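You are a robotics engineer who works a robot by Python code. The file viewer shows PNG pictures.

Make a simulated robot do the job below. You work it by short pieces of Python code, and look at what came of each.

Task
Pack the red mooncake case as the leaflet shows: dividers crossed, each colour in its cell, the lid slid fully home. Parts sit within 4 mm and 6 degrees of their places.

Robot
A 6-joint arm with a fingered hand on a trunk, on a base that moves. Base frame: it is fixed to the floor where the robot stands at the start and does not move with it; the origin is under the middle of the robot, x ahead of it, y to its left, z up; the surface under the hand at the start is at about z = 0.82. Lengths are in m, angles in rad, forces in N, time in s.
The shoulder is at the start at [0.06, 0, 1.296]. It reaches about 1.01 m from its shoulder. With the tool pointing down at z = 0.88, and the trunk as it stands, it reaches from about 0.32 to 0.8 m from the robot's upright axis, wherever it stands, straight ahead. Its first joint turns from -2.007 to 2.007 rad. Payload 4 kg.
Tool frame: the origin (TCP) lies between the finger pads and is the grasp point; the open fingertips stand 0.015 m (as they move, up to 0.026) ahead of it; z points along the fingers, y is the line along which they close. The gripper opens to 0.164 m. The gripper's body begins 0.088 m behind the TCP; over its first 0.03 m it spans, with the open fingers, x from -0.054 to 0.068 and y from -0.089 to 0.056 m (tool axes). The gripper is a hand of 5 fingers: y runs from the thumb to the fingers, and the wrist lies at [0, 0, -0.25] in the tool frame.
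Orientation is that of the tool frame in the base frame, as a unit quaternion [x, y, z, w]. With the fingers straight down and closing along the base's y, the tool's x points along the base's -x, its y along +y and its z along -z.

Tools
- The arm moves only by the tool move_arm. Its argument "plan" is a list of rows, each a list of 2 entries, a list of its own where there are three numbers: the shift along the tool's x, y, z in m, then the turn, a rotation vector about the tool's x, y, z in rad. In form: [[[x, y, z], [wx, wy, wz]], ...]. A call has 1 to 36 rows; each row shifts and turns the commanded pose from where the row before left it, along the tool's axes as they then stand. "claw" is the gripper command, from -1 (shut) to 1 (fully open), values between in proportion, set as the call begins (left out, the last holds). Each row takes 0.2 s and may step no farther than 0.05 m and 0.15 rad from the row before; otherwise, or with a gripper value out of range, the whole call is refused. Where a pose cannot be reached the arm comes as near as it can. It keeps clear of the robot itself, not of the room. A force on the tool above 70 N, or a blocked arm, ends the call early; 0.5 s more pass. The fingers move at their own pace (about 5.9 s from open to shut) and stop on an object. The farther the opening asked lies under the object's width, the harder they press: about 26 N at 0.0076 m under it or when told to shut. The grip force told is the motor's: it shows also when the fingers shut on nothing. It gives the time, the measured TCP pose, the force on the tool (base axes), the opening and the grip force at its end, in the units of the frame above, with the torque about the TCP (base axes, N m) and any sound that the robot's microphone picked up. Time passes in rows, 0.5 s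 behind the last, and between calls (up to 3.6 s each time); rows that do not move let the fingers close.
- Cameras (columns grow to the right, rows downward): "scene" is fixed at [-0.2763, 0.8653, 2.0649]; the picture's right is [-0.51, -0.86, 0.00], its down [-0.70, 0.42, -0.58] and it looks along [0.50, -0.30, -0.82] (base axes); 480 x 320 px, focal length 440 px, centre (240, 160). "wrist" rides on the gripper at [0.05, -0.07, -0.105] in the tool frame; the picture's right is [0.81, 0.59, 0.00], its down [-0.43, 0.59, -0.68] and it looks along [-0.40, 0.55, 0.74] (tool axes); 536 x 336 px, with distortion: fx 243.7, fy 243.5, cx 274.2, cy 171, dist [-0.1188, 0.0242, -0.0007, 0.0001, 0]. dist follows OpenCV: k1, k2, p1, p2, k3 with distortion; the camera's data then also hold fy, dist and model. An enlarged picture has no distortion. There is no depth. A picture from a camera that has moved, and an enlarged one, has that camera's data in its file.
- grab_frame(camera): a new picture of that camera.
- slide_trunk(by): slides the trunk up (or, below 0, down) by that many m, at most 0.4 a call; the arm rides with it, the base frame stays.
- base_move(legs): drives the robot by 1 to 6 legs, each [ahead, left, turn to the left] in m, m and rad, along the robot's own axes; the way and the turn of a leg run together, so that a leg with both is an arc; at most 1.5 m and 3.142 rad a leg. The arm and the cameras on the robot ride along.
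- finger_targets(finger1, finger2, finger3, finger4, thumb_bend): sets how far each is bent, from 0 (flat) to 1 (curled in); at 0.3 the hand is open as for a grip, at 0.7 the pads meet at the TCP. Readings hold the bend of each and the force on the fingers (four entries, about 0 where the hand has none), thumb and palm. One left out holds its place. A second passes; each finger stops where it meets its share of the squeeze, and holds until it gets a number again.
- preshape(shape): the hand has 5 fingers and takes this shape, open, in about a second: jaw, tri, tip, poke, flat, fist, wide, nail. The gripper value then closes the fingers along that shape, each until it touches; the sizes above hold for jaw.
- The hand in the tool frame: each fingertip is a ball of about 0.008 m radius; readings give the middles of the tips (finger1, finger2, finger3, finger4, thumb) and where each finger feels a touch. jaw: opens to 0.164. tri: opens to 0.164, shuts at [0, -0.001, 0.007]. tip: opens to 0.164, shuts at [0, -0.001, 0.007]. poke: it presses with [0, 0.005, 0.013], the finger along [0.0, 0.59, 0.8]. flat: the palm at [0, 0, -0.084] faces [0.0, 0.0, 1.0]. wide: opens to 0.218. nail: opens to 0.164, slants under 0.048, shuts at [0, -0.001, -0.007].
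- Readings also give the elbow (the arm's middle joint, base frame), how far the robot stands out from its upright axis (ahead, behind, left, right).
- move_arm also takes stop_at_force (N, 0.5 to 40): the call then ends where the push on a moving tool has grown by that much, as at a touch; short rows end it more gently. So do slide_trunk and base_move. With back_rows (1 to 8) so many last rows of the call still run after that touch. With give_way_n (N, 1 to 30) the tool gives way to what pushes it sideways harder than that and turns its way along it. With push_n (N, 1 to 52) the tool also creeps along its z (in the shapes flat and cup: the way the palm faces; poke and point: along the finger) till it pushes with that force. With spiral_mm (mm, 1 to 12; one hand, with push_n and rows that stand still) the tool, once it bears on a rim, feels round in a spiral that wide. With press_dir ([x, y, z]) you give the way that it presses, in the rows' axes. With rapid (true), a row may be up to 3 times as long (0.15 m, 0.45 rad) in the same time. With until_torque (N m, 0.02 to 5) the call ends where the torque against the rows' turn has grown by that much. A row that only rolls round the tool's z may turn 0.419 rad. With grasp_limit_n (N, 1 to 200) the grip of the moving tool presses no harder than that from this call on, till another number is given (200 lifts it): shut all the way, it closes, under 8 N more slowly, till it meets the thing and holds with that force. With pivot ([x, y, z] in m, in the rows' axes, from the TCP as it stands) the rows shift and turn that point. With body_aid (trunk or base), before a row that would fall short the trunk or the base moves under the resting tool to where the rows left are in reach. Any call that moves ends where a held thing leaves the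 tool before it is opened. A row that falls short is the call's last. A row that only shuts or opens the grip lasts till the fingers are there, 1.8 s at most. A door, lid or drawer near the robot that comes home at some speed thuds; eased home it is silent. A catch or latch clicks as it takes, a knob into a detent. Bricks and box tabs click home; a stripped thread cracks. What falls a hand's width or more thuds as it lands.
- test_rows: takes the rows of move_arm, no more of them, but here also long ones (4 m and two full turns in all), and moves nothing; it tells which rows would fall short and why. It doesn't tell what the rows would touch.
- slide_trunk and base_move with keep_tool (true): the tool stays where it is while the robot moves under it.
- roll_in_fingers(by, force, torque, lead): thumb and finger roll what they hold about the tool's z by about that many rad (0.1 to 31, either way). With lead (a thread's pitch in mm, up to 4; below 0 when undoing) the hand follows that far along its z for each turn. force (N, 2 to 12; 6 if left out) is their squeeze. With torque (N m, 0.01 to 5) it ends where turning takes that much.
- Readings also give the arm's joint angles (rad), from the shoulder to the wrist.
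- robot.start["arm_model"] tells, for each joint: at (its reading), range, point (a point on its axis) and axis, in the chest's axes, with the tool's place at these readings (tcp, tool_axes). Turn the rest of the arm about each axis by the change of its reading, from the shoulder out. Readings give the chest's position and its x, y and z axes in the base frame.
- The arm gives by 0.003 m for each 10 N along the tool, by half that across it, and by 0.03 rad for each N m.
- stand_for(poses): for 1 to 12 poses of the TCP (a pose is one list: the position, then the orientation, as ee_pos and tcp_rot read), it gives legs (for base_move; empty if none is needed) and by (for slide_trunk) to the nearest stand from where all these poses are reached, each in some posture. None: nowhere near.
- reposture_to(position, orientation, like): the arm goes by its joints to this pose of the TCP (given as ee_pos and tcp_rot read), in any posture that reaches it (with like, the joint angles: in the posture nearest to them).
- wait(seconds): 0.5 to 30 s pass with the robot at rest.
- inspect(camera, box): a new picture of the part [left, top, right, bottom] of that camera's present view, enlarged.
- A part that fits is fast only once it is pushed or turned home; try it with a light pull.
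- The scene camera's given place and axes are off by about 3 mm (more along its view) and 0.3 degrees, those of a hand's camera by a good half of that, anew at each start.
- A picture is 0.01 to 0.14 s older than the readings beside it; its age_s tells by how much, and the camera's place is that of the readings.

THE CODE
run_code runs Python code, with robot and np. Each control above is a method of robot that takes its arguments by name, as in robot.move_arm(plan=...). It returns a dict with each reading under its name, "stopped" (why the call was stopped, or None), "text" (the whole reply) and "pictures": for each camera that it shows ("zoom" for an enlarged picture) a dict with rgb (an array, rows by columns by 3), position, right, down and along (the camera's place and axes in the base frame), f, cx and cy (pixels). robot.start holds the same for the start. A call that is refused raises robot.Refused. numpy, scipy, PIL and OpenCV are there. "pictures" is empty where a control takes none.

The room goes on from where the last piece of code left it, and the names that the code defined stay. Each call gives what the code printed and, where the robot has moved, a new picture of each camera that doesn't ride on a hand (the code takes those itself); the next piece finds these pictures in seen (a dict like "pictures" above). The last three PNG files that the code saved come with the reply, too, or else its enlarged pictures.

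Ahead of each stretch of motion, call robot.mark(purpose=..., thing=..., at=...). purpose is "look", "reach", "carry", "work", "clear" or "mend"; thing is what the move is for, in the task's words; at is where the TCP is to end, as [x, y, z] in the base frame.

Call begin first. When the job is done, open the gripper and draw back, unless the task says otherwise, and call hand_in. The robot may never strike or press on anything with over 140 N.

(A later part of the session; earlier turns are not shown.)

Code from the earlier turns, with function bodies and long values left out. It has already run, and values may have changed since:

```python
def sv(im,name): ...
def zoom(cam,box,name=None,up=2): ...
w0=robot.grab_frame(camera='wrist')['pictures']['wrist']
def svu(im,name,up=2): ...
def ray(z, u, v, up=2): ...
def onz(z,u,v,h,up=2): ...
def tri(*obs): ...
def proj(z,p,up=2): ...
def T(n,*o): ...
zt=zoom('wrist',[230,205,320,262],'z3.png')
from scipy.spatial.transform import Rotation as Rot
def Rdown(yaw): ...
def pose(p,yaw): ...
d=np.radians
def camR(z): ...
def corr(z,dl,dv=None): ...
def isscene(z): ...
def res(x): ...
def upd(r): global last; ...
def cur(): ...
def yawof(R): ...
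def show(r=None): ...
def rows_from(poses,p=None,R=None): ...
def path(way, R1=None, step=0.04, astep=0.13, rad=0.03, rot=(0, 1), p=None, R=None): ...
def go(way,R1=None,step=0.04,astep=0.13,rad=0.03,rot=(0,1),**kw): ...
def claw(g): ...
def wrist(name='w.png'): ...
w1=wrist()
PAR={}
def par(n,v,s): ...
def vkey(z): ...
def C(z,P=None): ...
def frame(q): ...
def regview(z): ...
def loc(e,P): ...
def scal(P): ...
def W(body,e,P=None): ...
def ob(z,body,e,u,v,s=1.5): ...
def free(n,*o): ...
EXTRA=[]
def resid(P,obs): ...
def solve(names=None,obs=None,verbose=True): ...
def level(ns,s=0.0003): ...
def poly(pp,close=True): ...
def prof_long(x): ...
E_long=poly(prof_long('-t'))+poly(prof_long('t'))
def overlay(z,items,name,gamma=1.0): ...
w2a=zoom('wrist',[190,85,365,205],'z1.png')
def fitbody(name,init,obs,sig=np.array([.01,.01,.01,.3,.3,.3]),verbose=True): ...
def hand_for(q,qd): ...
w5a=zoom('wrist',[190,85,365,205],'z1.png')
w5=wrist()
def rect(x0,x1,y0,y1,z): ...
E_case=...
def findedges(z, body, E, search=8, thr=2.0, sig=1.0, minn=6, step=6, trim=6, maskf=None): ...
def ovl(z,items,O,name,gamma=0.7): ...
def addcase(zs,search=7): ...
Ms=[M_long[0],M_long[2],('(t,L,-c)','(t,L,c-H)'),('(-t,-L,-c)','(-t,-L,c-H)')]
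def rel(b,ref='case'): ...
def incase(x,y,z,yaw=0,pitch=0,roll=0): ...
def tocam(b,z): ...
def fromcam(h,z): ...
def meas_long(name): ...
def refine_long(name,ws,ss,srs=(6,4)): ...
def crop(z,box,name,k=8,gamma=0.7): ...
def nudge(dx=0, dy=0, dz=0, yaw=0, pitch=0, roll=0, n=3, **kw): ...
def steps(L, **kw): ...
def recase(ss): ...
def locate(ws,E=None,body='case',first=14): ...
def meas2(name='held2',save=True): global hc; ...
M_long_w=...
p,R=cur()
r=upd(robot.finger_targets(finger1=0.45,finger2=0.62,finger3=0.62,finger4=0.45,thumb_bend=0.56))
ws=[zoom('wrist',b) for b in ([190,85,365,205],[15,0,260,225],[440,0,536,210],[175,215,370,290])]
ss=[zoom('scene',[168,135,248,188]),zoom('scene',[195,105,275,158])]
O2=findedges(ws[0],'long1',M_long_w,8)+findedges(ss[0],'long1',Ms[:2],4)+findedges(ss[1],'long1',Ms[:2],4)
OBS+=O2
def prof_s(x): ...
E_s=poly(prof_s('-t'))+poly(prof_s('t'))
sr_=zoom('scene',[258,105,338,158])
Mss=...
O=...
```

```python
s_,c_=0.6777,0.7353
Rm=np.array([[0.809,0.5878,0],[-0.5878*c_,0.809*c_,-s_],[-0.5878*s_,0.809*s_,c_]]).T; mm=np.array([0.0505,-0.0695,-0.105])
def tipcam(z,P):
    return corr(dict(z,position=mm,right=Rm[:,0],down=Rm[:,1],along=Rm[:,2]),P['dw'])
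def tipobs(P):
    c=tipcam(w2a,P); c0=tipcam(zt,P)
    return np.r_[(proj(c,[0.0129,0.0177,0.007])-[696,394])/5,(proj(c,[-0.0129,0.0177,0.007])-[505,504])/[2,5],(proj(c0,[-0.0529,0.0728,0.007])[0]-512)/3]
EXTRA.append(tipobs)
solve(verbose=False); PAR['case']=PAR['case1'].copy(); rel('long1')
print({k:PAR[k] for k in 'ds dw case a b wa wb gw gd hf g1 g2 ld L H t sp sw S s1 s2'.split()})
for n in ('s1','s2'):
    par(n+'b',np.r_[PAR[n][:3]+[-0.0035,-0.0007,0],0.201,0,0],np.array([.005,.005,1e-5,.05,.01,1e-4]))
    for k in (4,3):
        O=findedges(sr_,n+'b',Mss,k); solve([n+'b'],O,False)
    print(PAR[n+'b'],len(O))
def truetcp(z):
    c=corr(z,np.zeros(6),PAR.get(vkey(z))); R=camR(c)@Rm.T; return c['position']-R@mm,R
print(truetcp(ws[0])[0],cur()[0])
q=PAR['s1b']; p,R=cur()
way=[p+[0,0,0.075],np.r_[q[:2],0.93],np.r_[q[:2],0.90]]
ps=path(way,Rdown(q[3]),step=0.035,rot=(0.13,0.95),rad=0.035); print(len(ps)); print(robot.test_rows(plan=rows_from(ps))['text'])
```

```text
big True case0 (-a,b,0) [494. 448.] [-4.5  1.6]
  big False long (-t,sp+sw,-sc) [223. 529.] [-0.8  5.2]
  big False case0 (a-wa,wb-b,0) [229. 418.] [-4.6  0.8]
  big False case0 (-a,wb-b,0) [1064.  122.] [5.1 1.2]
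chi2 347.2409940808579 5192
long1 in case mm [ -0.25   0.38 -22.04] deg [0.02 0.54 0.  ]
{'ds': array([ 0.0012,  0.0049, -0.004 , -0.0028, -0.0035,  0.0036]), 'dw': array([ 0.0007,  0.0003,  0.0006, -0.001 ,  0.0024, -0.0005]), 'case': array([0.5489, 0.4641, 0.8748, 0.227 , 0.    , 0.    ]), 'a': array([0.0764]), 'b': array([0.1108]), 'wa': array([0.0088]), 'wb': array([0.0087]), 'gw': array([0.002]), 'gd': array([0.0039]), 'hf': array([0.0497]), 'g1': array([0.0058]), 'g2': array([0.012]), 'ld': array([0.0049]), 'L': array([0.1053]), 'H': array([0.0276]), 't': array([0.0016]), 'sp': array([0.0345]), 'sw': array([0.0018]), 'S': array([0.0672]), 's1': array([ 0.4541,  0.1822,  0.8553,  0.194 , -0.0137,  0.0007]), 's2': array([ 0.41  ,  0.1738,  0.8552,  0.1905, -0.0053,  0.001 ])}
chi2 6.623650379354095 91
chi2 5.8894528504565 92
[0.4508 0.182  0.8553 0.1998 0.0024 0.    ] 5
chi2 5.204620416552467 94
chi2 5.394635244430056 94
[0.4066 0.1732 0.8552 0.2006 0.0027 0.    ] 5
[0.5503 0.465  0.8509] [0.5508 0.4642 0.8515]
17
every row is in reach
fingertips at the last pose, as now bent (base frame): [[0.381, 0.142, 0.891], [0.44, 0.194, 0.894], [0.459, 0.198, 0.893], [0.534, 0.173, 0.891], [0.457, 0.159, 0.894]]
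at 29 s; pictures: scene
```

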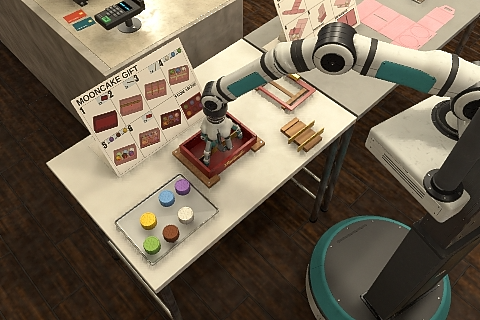

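```python
p,R=cur()
r=go([p+[0,0,0.06]],R,step=0.03); print(r['bend'])
q=PAR['s1b']; g1_=q[:3]-Rdown(q[3])[:,1]*0.005
robot.mark(purpose='reach',thing='first short divider',at=list(map(float,g1_)))
r=upd(robot.finger_targets(finger1=0.64,finger2=0.60,finger3=0.60,finger4=0.64,thumb_bend=0.3)); print(r['bend'])
r=go([np.r_[g1_[:2],0.92],np.r_[g1_[:2],0.885]],Rdown(q[3]),step=0.03,astep=0.11,rot=(0,0.92),rad=0.035); print(r['bend'],r['fingertips'])
w=wrist()
```

```text
2 rows t 29.5 stop None p [0.5512 0.4651 0.9114] yaw -75.51 z [ 0.0281 -0.0192 -0.9994] F [0.9, -0.9, -0.1] T [0.0, 0.0, -0.02] gap 0.0602 ff 0.1 [0.0, 0.1, 0.0, 0.0, 0.0, 0.0]
[0.35, 0.62, 0.62, 0.37, 0.56]
[0.46, 0.6, 0.6, 0.47, 0.45]
18 rows t 34.7 stop None p [0.4527 0.1761 0.8866] yaw 11.82 z [ 0.0006 -0.006  -1.    ] F [-0.4, 1.0, -0.2] T [0.02, 0.02, 0.01] gap 0.0761 ff 0.0 [0.1, 0.0, 0.0, 0.0, 0.0, 0.0]
[0.64, 0.6, 0.6, 0.64, 0.3] [[0.0193, -0.0068, 0.0065], [0.0173, 0.0231, 0.0059], [-0.0175, 0.0224, 0.0066], [-0.0194, -0.0059, 0.0056], [0.0002, -0.0961, 0.0053]]
at 35 s; pictures: scene, w.png
```

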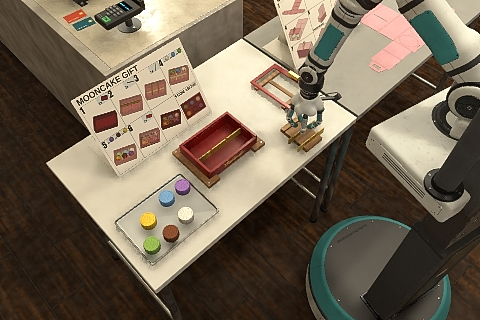

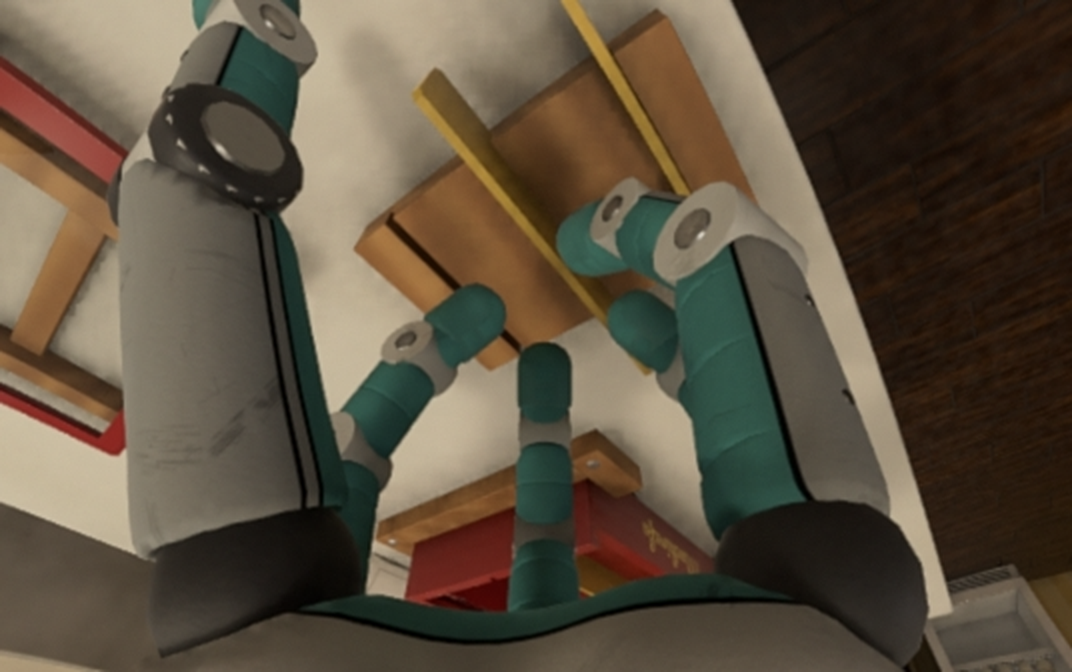

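```python
wa_=zoom('wrist',[160,0,350,130]); regview(wa_)
Msw=[('(t,S,0)','(t,-S,0)'),('(-t,S,0)','(-t,-S,0)'),('(-t,-S,-H)','(-t,-0.04,-H)'),('(-t,-S,-c)','(-t,-S,c-H)')]
overlay(wa_,[('s1b',E_s),('s2b',E_s)],'o1.png')
svu(wa_['rgb'],'o2.png')
```

```text
at 35 s; pictures: o1.png, o2.png
```

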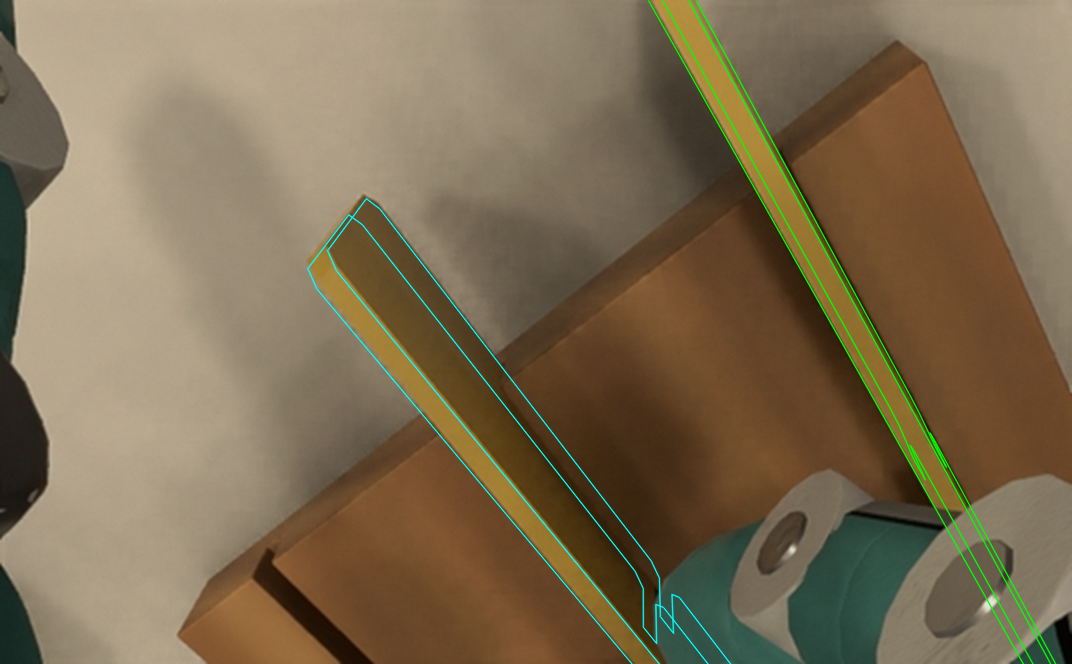

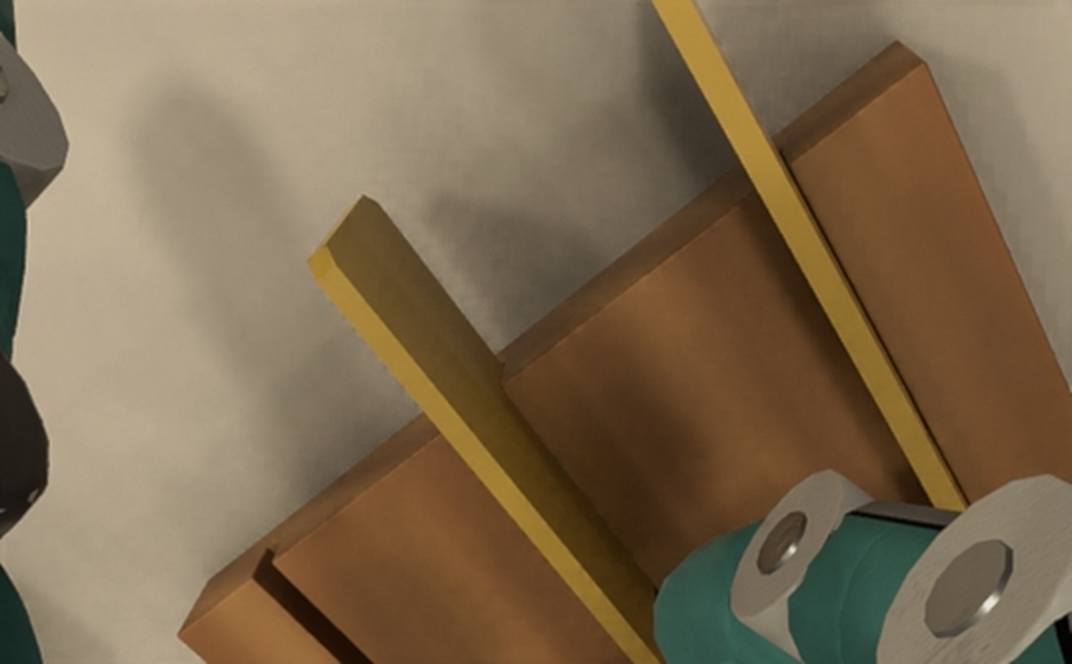

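```python
def fingerpt(z,u,v,ang,side):
    c=tipcam(z,PAR); o,dr=ray(c,u,v); e=np.array([np.cos(d(ang)),np.sin(d(ang)),0]); n=np.array([-e[1],e[0],0])
    p=o+dr*((side-o@n)/(dr@n)); return np.array([p@e,p[2]]).round(4)
print('f2 .63 distal',fingerpt(w2a,895,472,54,-0.0095),'mid',fingerpt(w1,765,433,54,-0.0105))
print('f2 shut distal',fingerpt(w5a,772,440,54,-0.0095),'mid',fingerpt(w5,727,429,54,-0.0105))
print('th .63 distal',fingerpt(w2a,334,175,-90,0.0095),'mid',fingerpt(w1,375,215,-90,0.012))
print('th shut distal',fingerpt(w5a,440,294,-90,0.0095),'mid',fingerpt(w5a,198,265,-90,0.012))
print('f1 .64 distal',fingerpt(w,612,208,-18,-0.0095),'mid',fingerpt(w,692,228,-18,-0.0105))
print('f4 .64 distal',fingerpt(w,405,339,198,0.0095))
print('f1 .3 distal',fingerpt(w0,810,12,-18,-0.0095),'mid',fingerpt(w0,840,135,-18,-0.0105))
print('th .3 distal',fingerpt(w,276,20,-90,0.0095),'mid',fingerpt(w,243,136,-90,0.012))
O=findedges(wa_,'s1b',Msw,6)+findedges(wa_,'s2b',Msw[:2],6)
solve([vkey(wa_)],O); print(truetcp(wa_)[0],cur()[0])
```

```text
f2 .63 distal [ 0.0375 -0.0089] mid [ 0.051  -0.0375]
f2 shut distal [ 0.0241 -0.0089] mid [ 0.04   -0.0387]
th .63 distal [ 0.0353 -0.0153] mid [ 0.0568 -0.0433]
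th shut distal [ 0.0222 -0.0158] mid [ 0.0456 -0.0424]
f1 .64 distal [ 0.0378 -0.0087] mid [ 0.0528 -0.0397]
f4 .64 distal [ 0.0367 -0.0085]
f1 .3 distal [ 0.0867 -0.0151] mid [ 0.0748 -0.0481]
th .3 distal [ 0.0856 -0.0178] mid [ 0.0746 -0.0506]
v0.4174_0.0979_0.9903 [ 0.0001  0.0005  0.0002  0.0006 -0.      0.0009] +- [0.0001 0.0001 0.0001 0.0009 0.0008 0.0008]
chi2 36.304186913298366 367
[0.453  0.1762 0.8852] [0.4527 0.1761 0.8866]
at 35 s; pictures: none, as the robot has not moved
```

```python
def tgt_from(z,pd,Rd):
    pt,Rt=truetcp(z); p,R=cur(); return p+(np.array(pd)-pt),Rd@Rt.T@R
q=PAR['s1b']; g1_=q[:3]-Rdown(q[3])[:,1]*0.034+[0,0,0.0003]
robot.mark(purpose='reach',thing='first short divider',at=list(map(float,g1_)))
pd,Rd=tgt_from(wa_,g1_,Rdown(q[3]))
r=go([pd+[0,0,0.015],pd],Rd,step=0.015)
wb_=zoom('wrist',[190,60,380,230]); regview(wb_)
overlay(wb_,[('s1b',E_s),('s2b',E_s)],'o1.png')
```

```text
6 rows t 36.2 stop None p [0.4557 0.1493 0.8567] yaw 11.36 z [ 0.  0. -1.] F [1.1, -0.7, 0.2] T [-0.01, 0.0, -0.01] gap 0.0771 ff 0.0 [0.1, 0.0, 0.0, 0.0, 0.0, 0.0]
at 36 s; pictures: scene, o1.png
```

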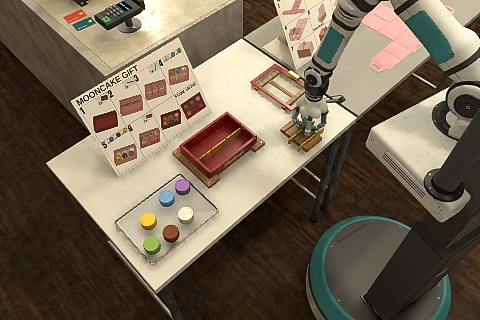

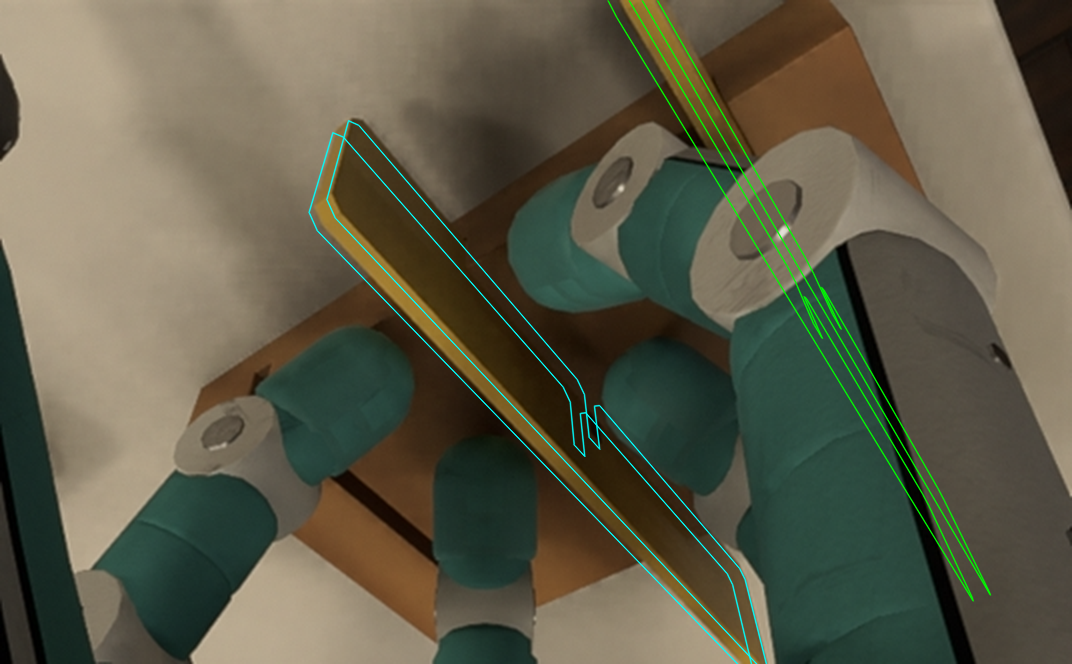

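```python
r=upd(robot.finger_targets(finger1=0.705,finger2=0.675,finger3=0.675,finger4=0.705)); show(); print(r['bend'],r['fingertips'])
wb_=zoom('wrist',[190,60,380,230]); regview(wb_)
overlay(wb_,[('s1b',E_s),('s2b',E_s)],'o1.png')
```

```text
t 37.5 stop None p [0.4552 0.1492 0.8567] yaw 11.14 z [ 0.0038  0.0024 -1.    ] F [0.1, -0.2, 0.2] T [0.02, 0.03, 0.0] gap 0.0781 ff 0.1 [0.1, 0.0, 0.1, 0.0, 0.0, 0.0]
[0.68, 0.64, 0.64, 0.68, 0.3] [[0.012, -0.0045, 0.0068], [0.0111, 0.0162, 0.0053], [-0.0111, 0.0164, 0.0071], [-0.0104, -0.0023, 0.0067], [-0.0005, -0.0969, 0.0042]]
at 38 s; pictures: scene, o1.png
```

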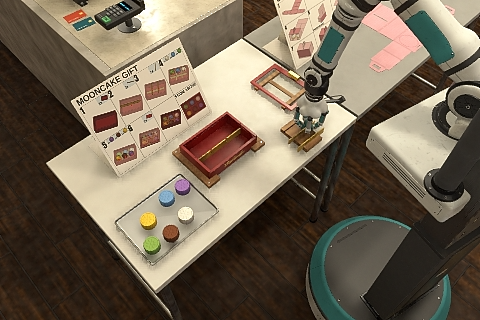

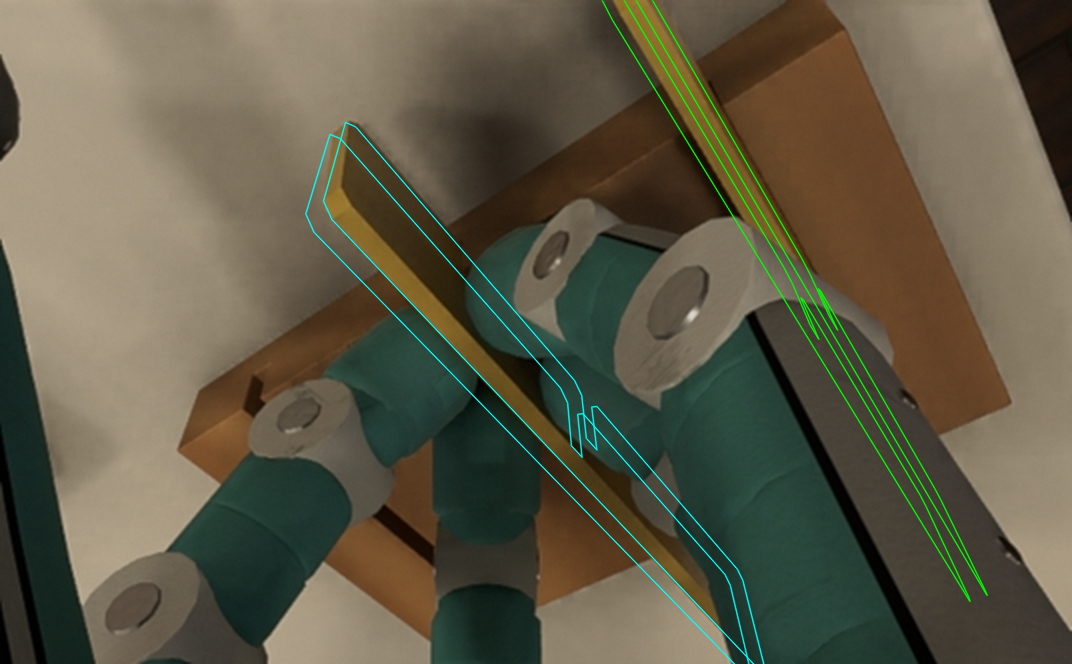

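```python
r=upd(robot.wait(seconds=1.0)); show(); print(r['bend'],r['fingertips'])
wb_=zoom('wrist',[190,60,380,230]); regview(wb_)
overlay(wb_,[('s1b',E_s),('s2b',E_s)],'o1.png')
```

```text
t 38.8 stop None p [0.4552 0.1491 0.8566] yaw 11.14 z [ 0.0038  0.0024 -1.    ] F [0.0, 0.1, -0.3] T [0.0, -0.03, 0.01] gap 0.0794 ff 5.1 [3.2, 1.3, 2.2, 3.3, 0.0, 0.1]
    touch: [[0.0021, -0.0012, 0.0073], [0.0048, 0.0093, 0.0058], [-0.0056, 0.0077, 0.0072], [-0.0042, -0.0002, 0.0071], -]
[0.7, 0.67, 0.67, 0.7, 0.3] [[0.0085, -0.0019, 0.0069], [0.0088, 0.0118, 0.0069], [-0.0076, 0.0103, 0.0058], [-0.0082, -0.0029, 0.0077], [-0.0005, -0.0969, 0.0042]]
at 39 s; pictures: scene, o1.png
```

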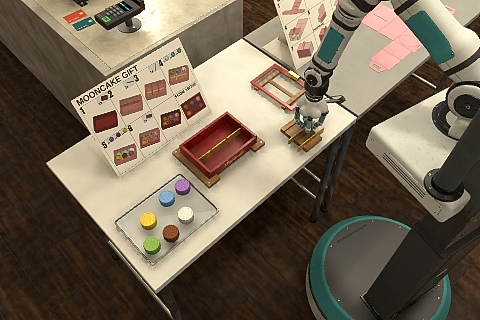

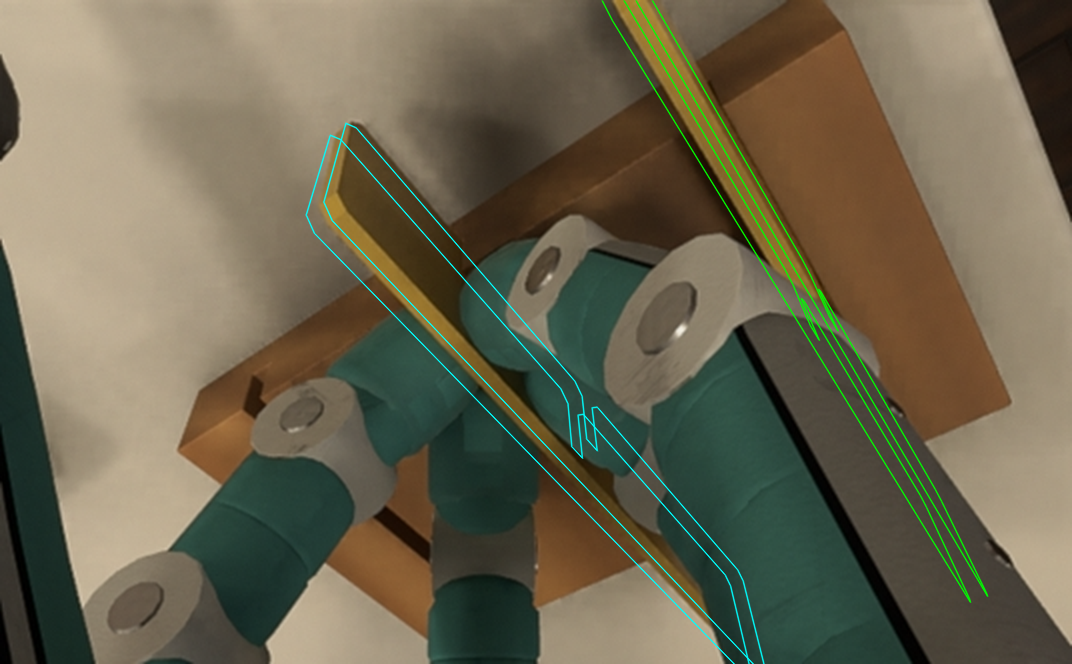

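```python
p,R=cur()
qd=incase(0,0.0349,0.0276+0.008,-np.pi/2); Rd=Rdown(qd[3]); pd=qd[:3]-Rd[:,1]*0.034
robot.mark(purpose='carry',thing='first short divider',at=[float(pd[0]),float(pd[1]),0.853])
ps=[(p+[0,0,h],R) for h in (0.003,0.009,0.019,0.033)]
ps+=path([np.r_[p[:2],0.935],np.r_[pd[:2],0.935],pd],Rd,step=0.03,astep=0.11,rad=0.035,rot=(0.02,0.92),p=ps[-1][0],R=R)
r=upd(robot.move_arm(plan=rows_from(ps))); show(); print(r['fingertips'])
def shots():
    ws=[zoom('wrist',b) for b in ([190,60,380,230],[60,0,330,190],[300,0,536,180],[150,150,330,260])]
    ss=[zoom('scene',[168,135,248,188]),zoom('scene',[195,105,275,158]),zoom('scene',[175,118,255,171])]
    return ws,ss
ws,ss=shots(); recase(ss[:2]); regview(ws[0])
w=wrist(); svu(ws[0]['rgb'],'o1.png'); svu(ss[2]['rgb'],'o2.png')
```

```text
t 43.5 stop None p [0.5104 0.4903 0.9106] yaw -76.77 z [-0.0041 -0.0019 -1.    ] F [-1.0, 0.4, 0.5] T [-0.02, 0.01, 0.03] gap 0.0785 ff 2.5 [1.9, 1.7, 1.3, 1.7, 0.0, 0.0]
    touch: [[0.0026, -0.0005, 0.0064], [0.0038, 0.0077, 0.0073], [-0.0035, 0.0087, 0.0069], [-0.0037, -0.0013, 0.0063], -]
[[0.0072, -0.0024, 0.0058], [0.0082, 0.011, 0.0069], [-0.0093, 0.0124, 0.0065], [-0.0084, -0.0023, 0.0068], [-0.0005, -0.0969, 0.0042]]
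chi2 36.2005734312476 562
chi2 44.543024114241035 573
case in case0 mm [ 0.02 -0.35  0.  ] deg [ 0.16  0.   -0.  ]
at 44 s; pictures: scene, w.png, o1.png, o2.png
```

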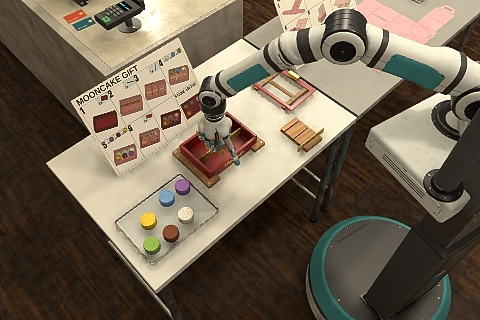

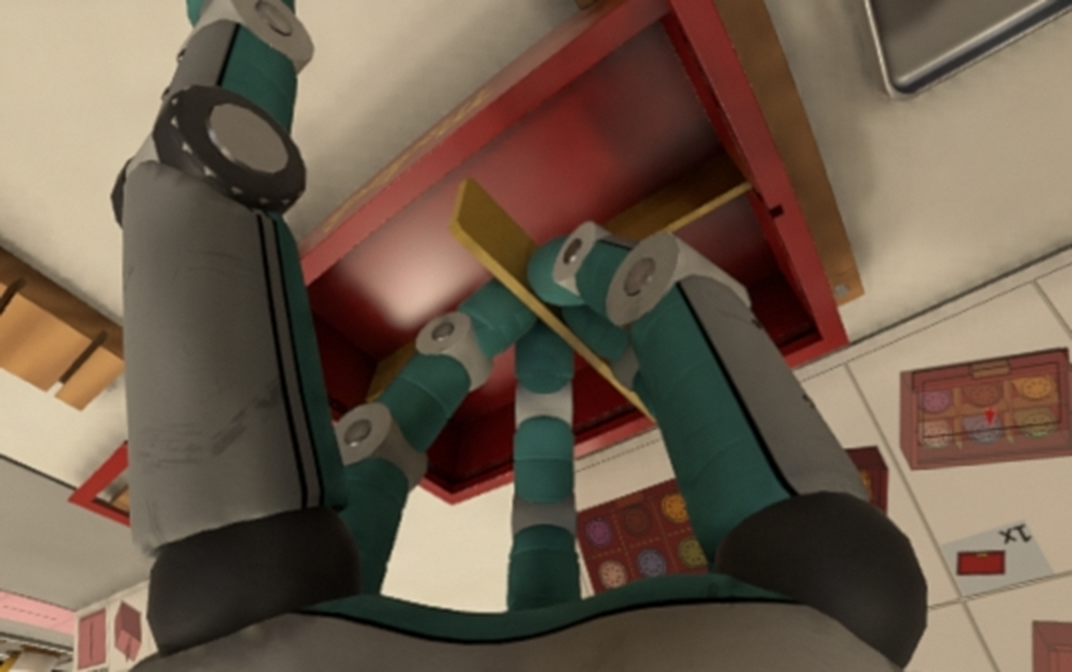

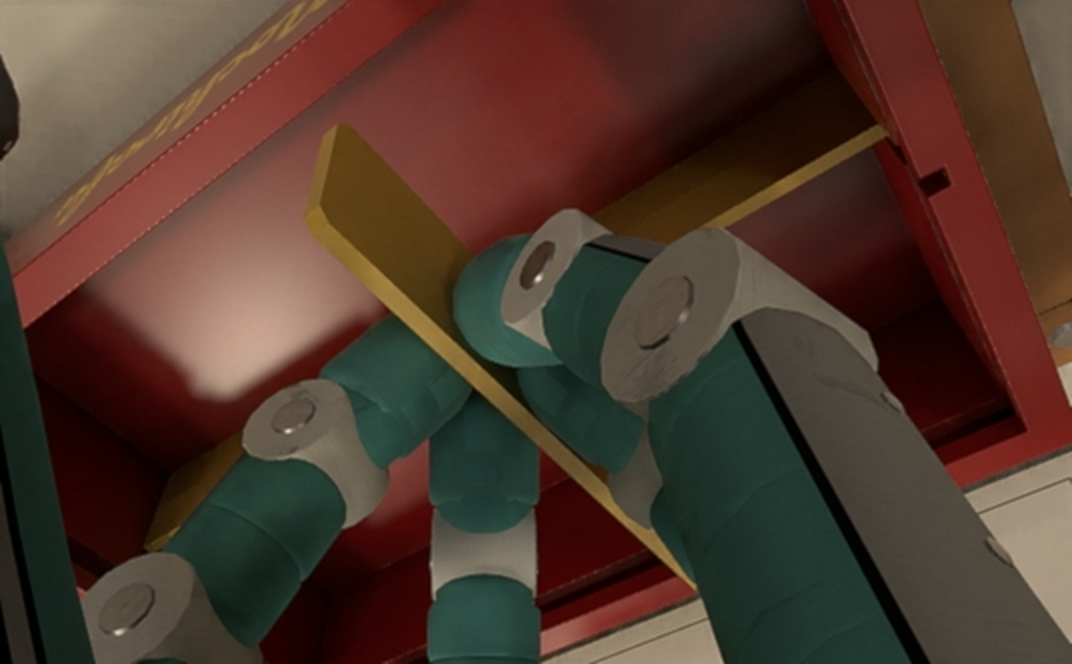

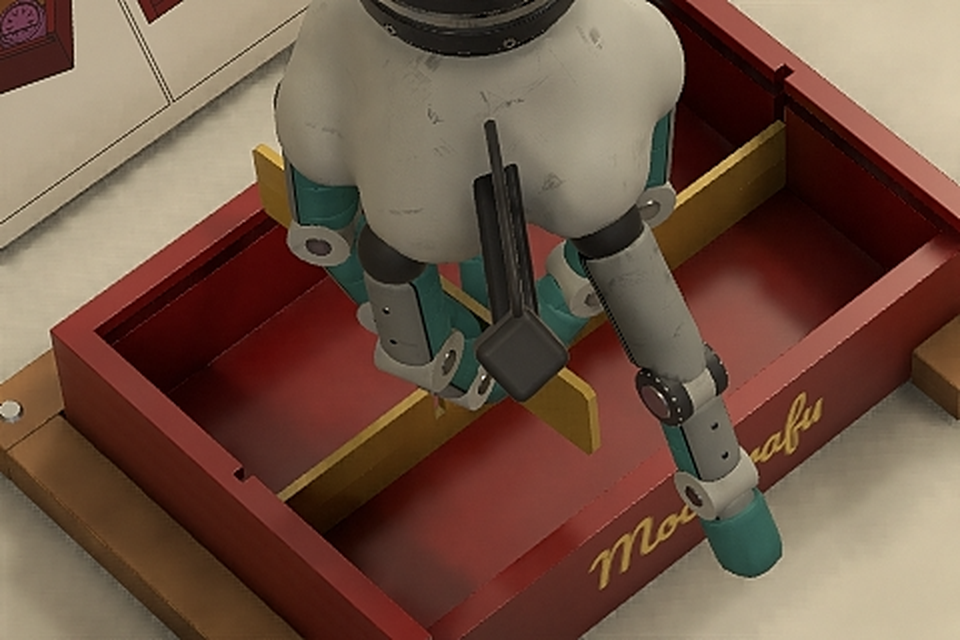

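```python
Msw=[('(t,S,0)','(t,-S,0)'),('(-t,S,0)','(-t,-S,0)'),('(-t,-S,-H)','(-t,-0.04,-H)'),('(t,-S,-c)','(t,-S,c-H)')]
Mss2=[('(t,S,0)','(t,-S,0)'),('(-t,S,-H)','(-t,-S,-H)'),('(-t,S,-c)','(-t,S,c-H)'),('(t,-S,-c)','(t,-S,c-H)')]
def rels(name):
    o,R=frame(PAR['case']); S_=frame(PAR[name])[1]@Rot.from_euler('z',np.pi/2).as_matrix()
    print(name,'top',(R.T@(PAR[name][:3]-o)*1000).round(2),'yaw,pitch,roll',Rot.from_matrix(R.T@S_).as_euler('ZYX',degrees=True).round(2))
    for e in ('(0,S,-H)','(0,0,-H)','(0,-S,-H)'): print('  ',e,(R.T@(W(name,e)-o)*1000).round(1))
def refine_s(name,ws,ss,O1,srs=(6,4),extra=[]):
    for sr in srs:
        O2=findedges(ws[0],name,Msw,sr,minn=8)+findedges(ss[2],name,Mss2,min(sr,5))
        solve([vkey(ws[0]),name],O1+O2+extra,False)
    rels(name); ovl(ws[0],[('case',E_case[:16]),(name,E_s)],O1+O2,'o1.png'); ovl(ss[2],[('case',E_case[:16]),(name,E_s)],O2,'o2.png')
    return O2
O1=locate(ws)
q=fitbody('h1',qd,[(ws[0],'(t,-S,-c)',304,215),(ws[0],'(-t,-S,c-H)',341,122),(ws[0],'(t,c-S,0)',312,235),(ss[2],'(-t,S,-c)',253,152),(ss[2],'(t,-S,c-H)',601,447),(ss[2],'(t,-S,-c)',596,394)])
O2=refine_s('h1',ws,ss,O1); hc=tocam('h1',ws[0])
```

```text
chi2 294.23947211209736 726
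chi2 35.92387812717175 752
view [-0.0006  0.0002 -0.0004 -0.0005  0.0013  0.0016] 14
chi2 6.339940520761164 12
h1 [0.5417 0.4983 0.906 ] [-74.3087   0.5571  -2.2281]
chi2 45.61237950764858 993
chi2 47.50845936787998 992
h1 top [-0.01 35.85 33.13] yaw,pitch,roll [2.47 2.7  0.43]
   (0,S,-H) [65.7 38.9  2.3]
   (0,0,-H) [-1.3 36.   5.5]
   (0,-S,-H) [-68.3  33.1   8.7]
at 44 s; pictures: o1.png, o2.png
```

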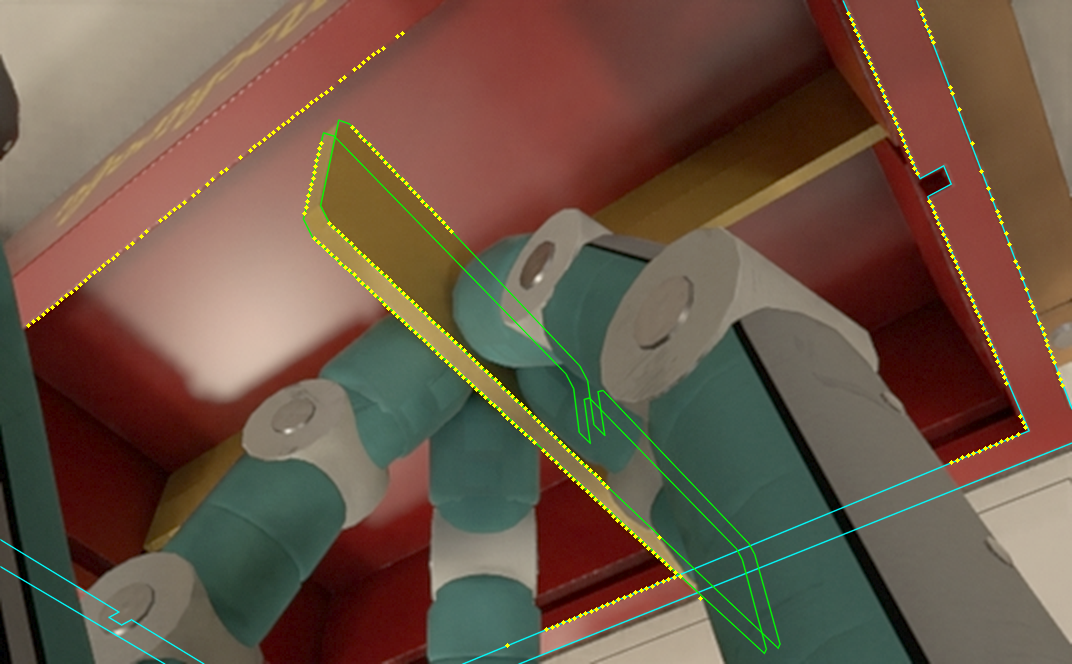

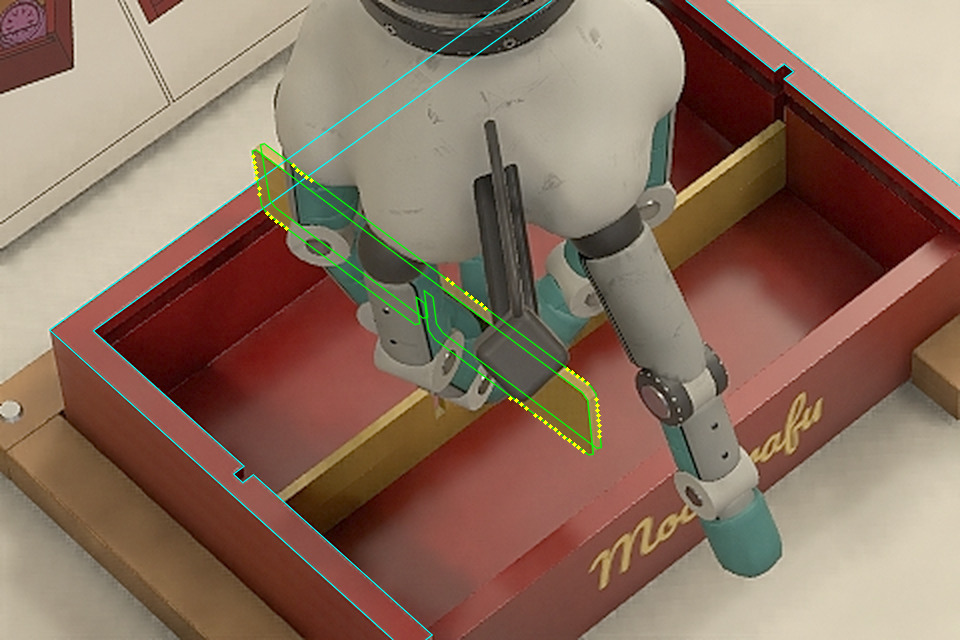

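```python
def sq(x,y,zb): return incase(x/1000,y/1000,zb/1000+PAR['H'][0],-np.pi/2)
def blend(q0,q1,f): return np.array(q0)*(1-f)+np.array(q1)*f
q=PAR['h1'].copy()
ps=[hand_for(q,blend(q,sq(-1.5,34.9,4),0.5))]+[hand_for(q,sq(x,34.9,z_)) for x,z_ in ((-1.5,3),(-1.5,-1),(-1.2,-5),(-0.8,-8))]
r=upd(robot.move_arm(plan=rows_from(ps))); show()
def meas_s(name):
    global hc,ws,ss
    ws,ss=shots(); recase(ss[:2]); O1=locate(ws)
    par(name,fromcam(hc,ws[0]),np.array([.001,.001,.001,.03,.03,.03]))
    refine_s(name,ws,ss,O1,(9,6,4)); hc=tocam(name,ws[0])
meas_s('h1')
```

```text
t 44.9 stop None p [0.5064 0.4904 0.8958] yaw -79.36 z [ 0.041   0.0024 -0.9992] F [-0.5, 0.5, -0.2] T [0.04, 0.03, -0.01] gap 0.0785 ff 3.1 [1.9, 1.7, 1.3, 1.7, 0.0, 0.0]
    touch: [[0.0025, -0.0016, 0.0075], [0.0042, 0.0083, 0.0069], [-0.0042, 0.0091, 0.0072], [-0.0036, -0.0012, 0.0066], -]
chi2 37.76766002109025 566
chi2 23.95858794994262 570
case in case0 mm [-0.02 -0.35  0.  ] deg [ 0.12  0.   -0.  ]
chi2 51.84988038302187 651
chi2 54.401186553737645 725
view [ 0.0001  0.0008 -0.0006 -0.0006  0.0013 -0.0008] 14
chi2 66.2011561678137 960
chi2 65.94222398044053 955
chi2 65.39160469964682 955
h1 top [-2.83 34.11 19.38] yaw,pitch,roll [-0.25 -0.08 -0.01]
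   (0,S,-H) [64.4 33.8 -8.2]
   (0,0,-H) [-2.8 34.1 -8.3]
   (0,-S,-H) [-70.   34.4  -8.4]
at 45 s; pictures: scene, o1.png, o2.png
```

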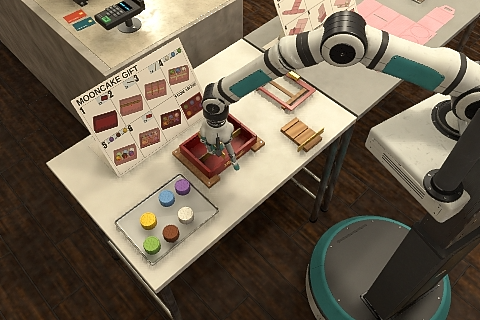

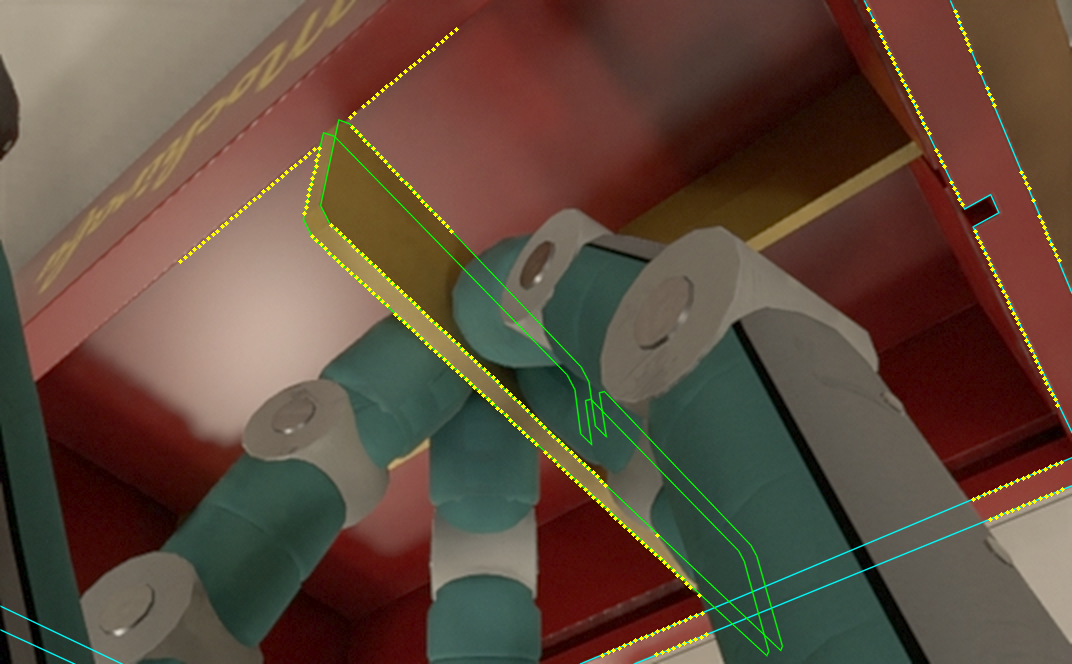

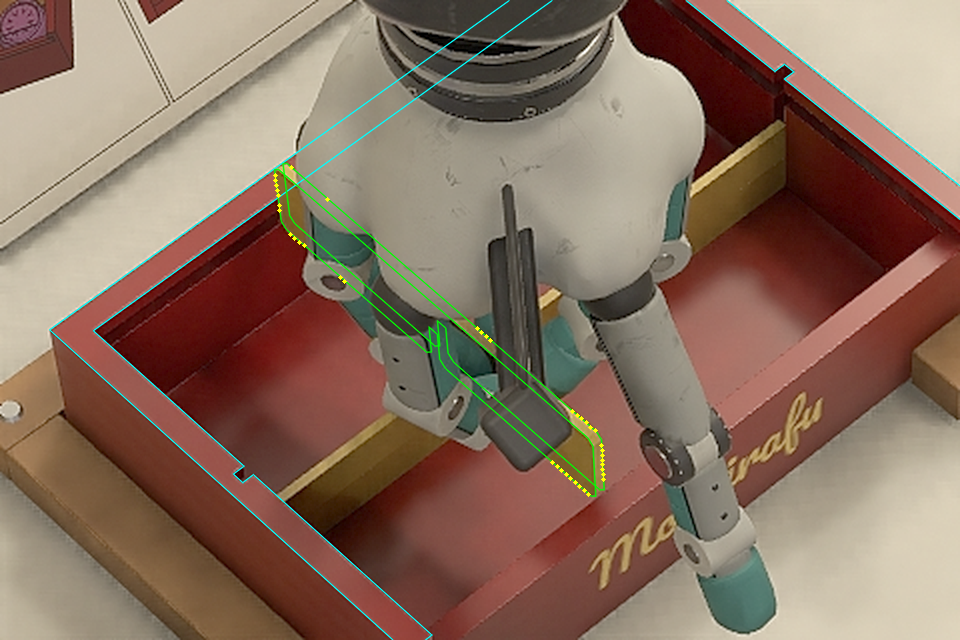

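```python
r=steps([(1.1,0.3,-0.8),(2.2,0.6,-2.0)])
meas_s('h1')
```

```text
t 45.8 stop None p [0.5095 0.4909 0.8933] yaw -79.36 z [ 0.041   0.0024 -0.9992] F [-0.7, 0.7, 0.1] T [-0.02, -0.01, 0.04] gap 0.0785 ff 3.1 [1.8, 1.7, 1.2, 1.7, 0.0, 0.0]
    touch: [[0.0035, -0.0011, 0.0075], [0.0043, 0.0074, 0.0065], [-0.0035, 0.0086, 0.0072], [-0.0041, -0.001, 0.0067], -]
  big True case ('(a,b,0)', '(a,-b,0)') [ 14.118  338.7674] [ 0.3  0.1  0.1 -0.9 -0.4  0.1 -2.7 -3.4 -4.4 -3.4 -4.1 -5.1]
chi2 59.83711918247787 557
chi2 22.749067767266567 568
case in case0 mm [-0.02 -0.35  0.  ] deg [ 0.12  0.   -0.  ]
chi2 44.34117363839914 662
chi2 43.07469061171162 726
view [-0.0007  0.0001 -0.0004  0.0005  0.0011  0.0003] 14
chi2 53.57615445425365 962
chi2 51.998306145327305 961
chi2 53.72286744243645 964
h1 top [-0.67 35.12 16.66] yaw,pitch,roll [-0.23 -0.1  -0.01]
   (0,S,-H) [ 66.5  34.8 -10.9]
   (0,0,-H) [ -0.6  35.1 -11. ]
   (0,-S,-H) [-67.8  35.4 -11.1]
at 46 s; pictures: scene, o1.png, o2.png
```

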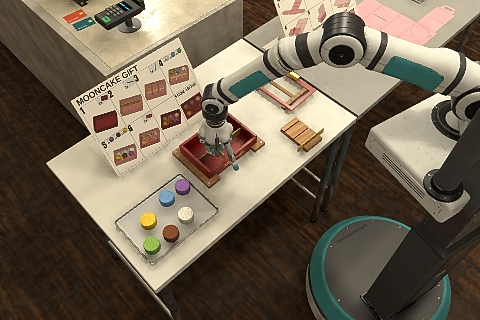

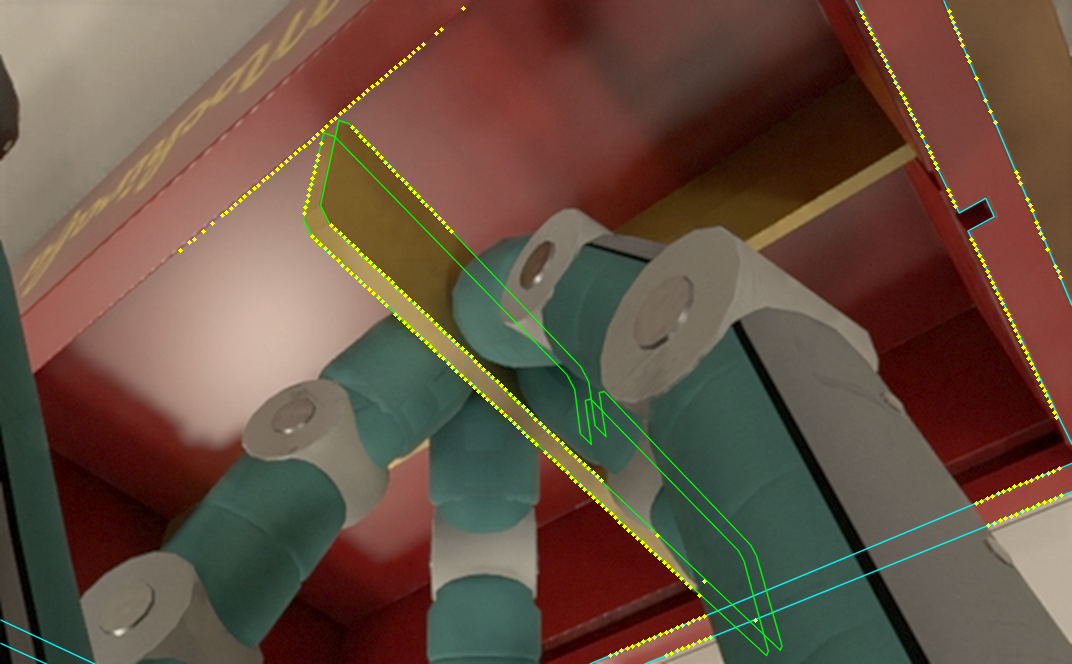

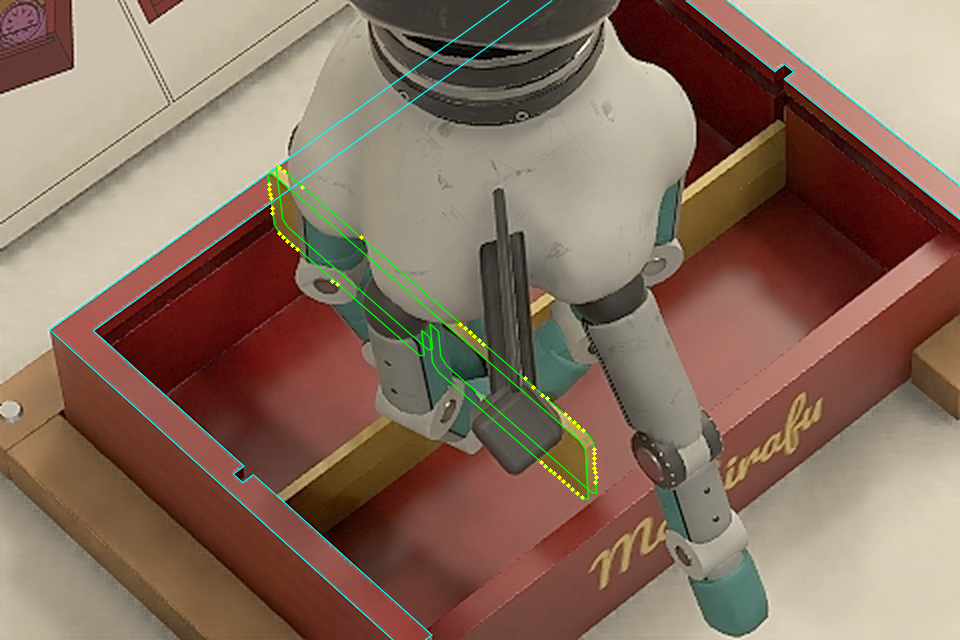

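```python
r=steps([(0.5,-0.1,-z_) for z_ in (1,3.5,7,10,12.5,15,17)],stop_at_force=3)
meas_s('h1')
```

```text
t 47.6 stop None p [0.5106 0.4903 0.8764] yaw -79.36 z [ 0.041   0.0024 -0.9992] F [-0.8, 0.5, -0.1] T [0.0, 0.01, 0.0] gap 0.0785 ff 3.0 [2.0, 1.7, 1.3, 1.7, 0.0, 0.1]
    touch: [[0.0029, -0.0014, 0.0078], [0.0041, 0.0078, 0.0067], [-0.0037, 0.0099, 0.0074], [-0.004, -0.0003, 0.0068], -]
chi2 11.516665101718718 565
chi2 8.506898349972435 575
case in case0 mm [-0.06 -0.36  0.  ] deg [ 0.08  0.   -0.  ]
chi2 72.38865278080722 356
chi2 86.3030840856788 579
view [-0.0013 -0.0005 -0.0012  0.0001  0.0021  0.0021] 11
chi2 95.40002426066222 798
chi2 93.9513342077102 798
chi2 94.33762787493522 797
h1 top [ 0.74 33.99 -0.46] yaw,pitch,roll [-0.2   0.02 -0.12]
   (0,S,-H) [ 67.9  33.7 -28.1]
   (0,0,-H) [  0.7  33.9 -28.1]
   (0,-S,-H) [-66.4  34.2 -28.1]
at 48 s; pictures: scene, o1.png, o2.png
```

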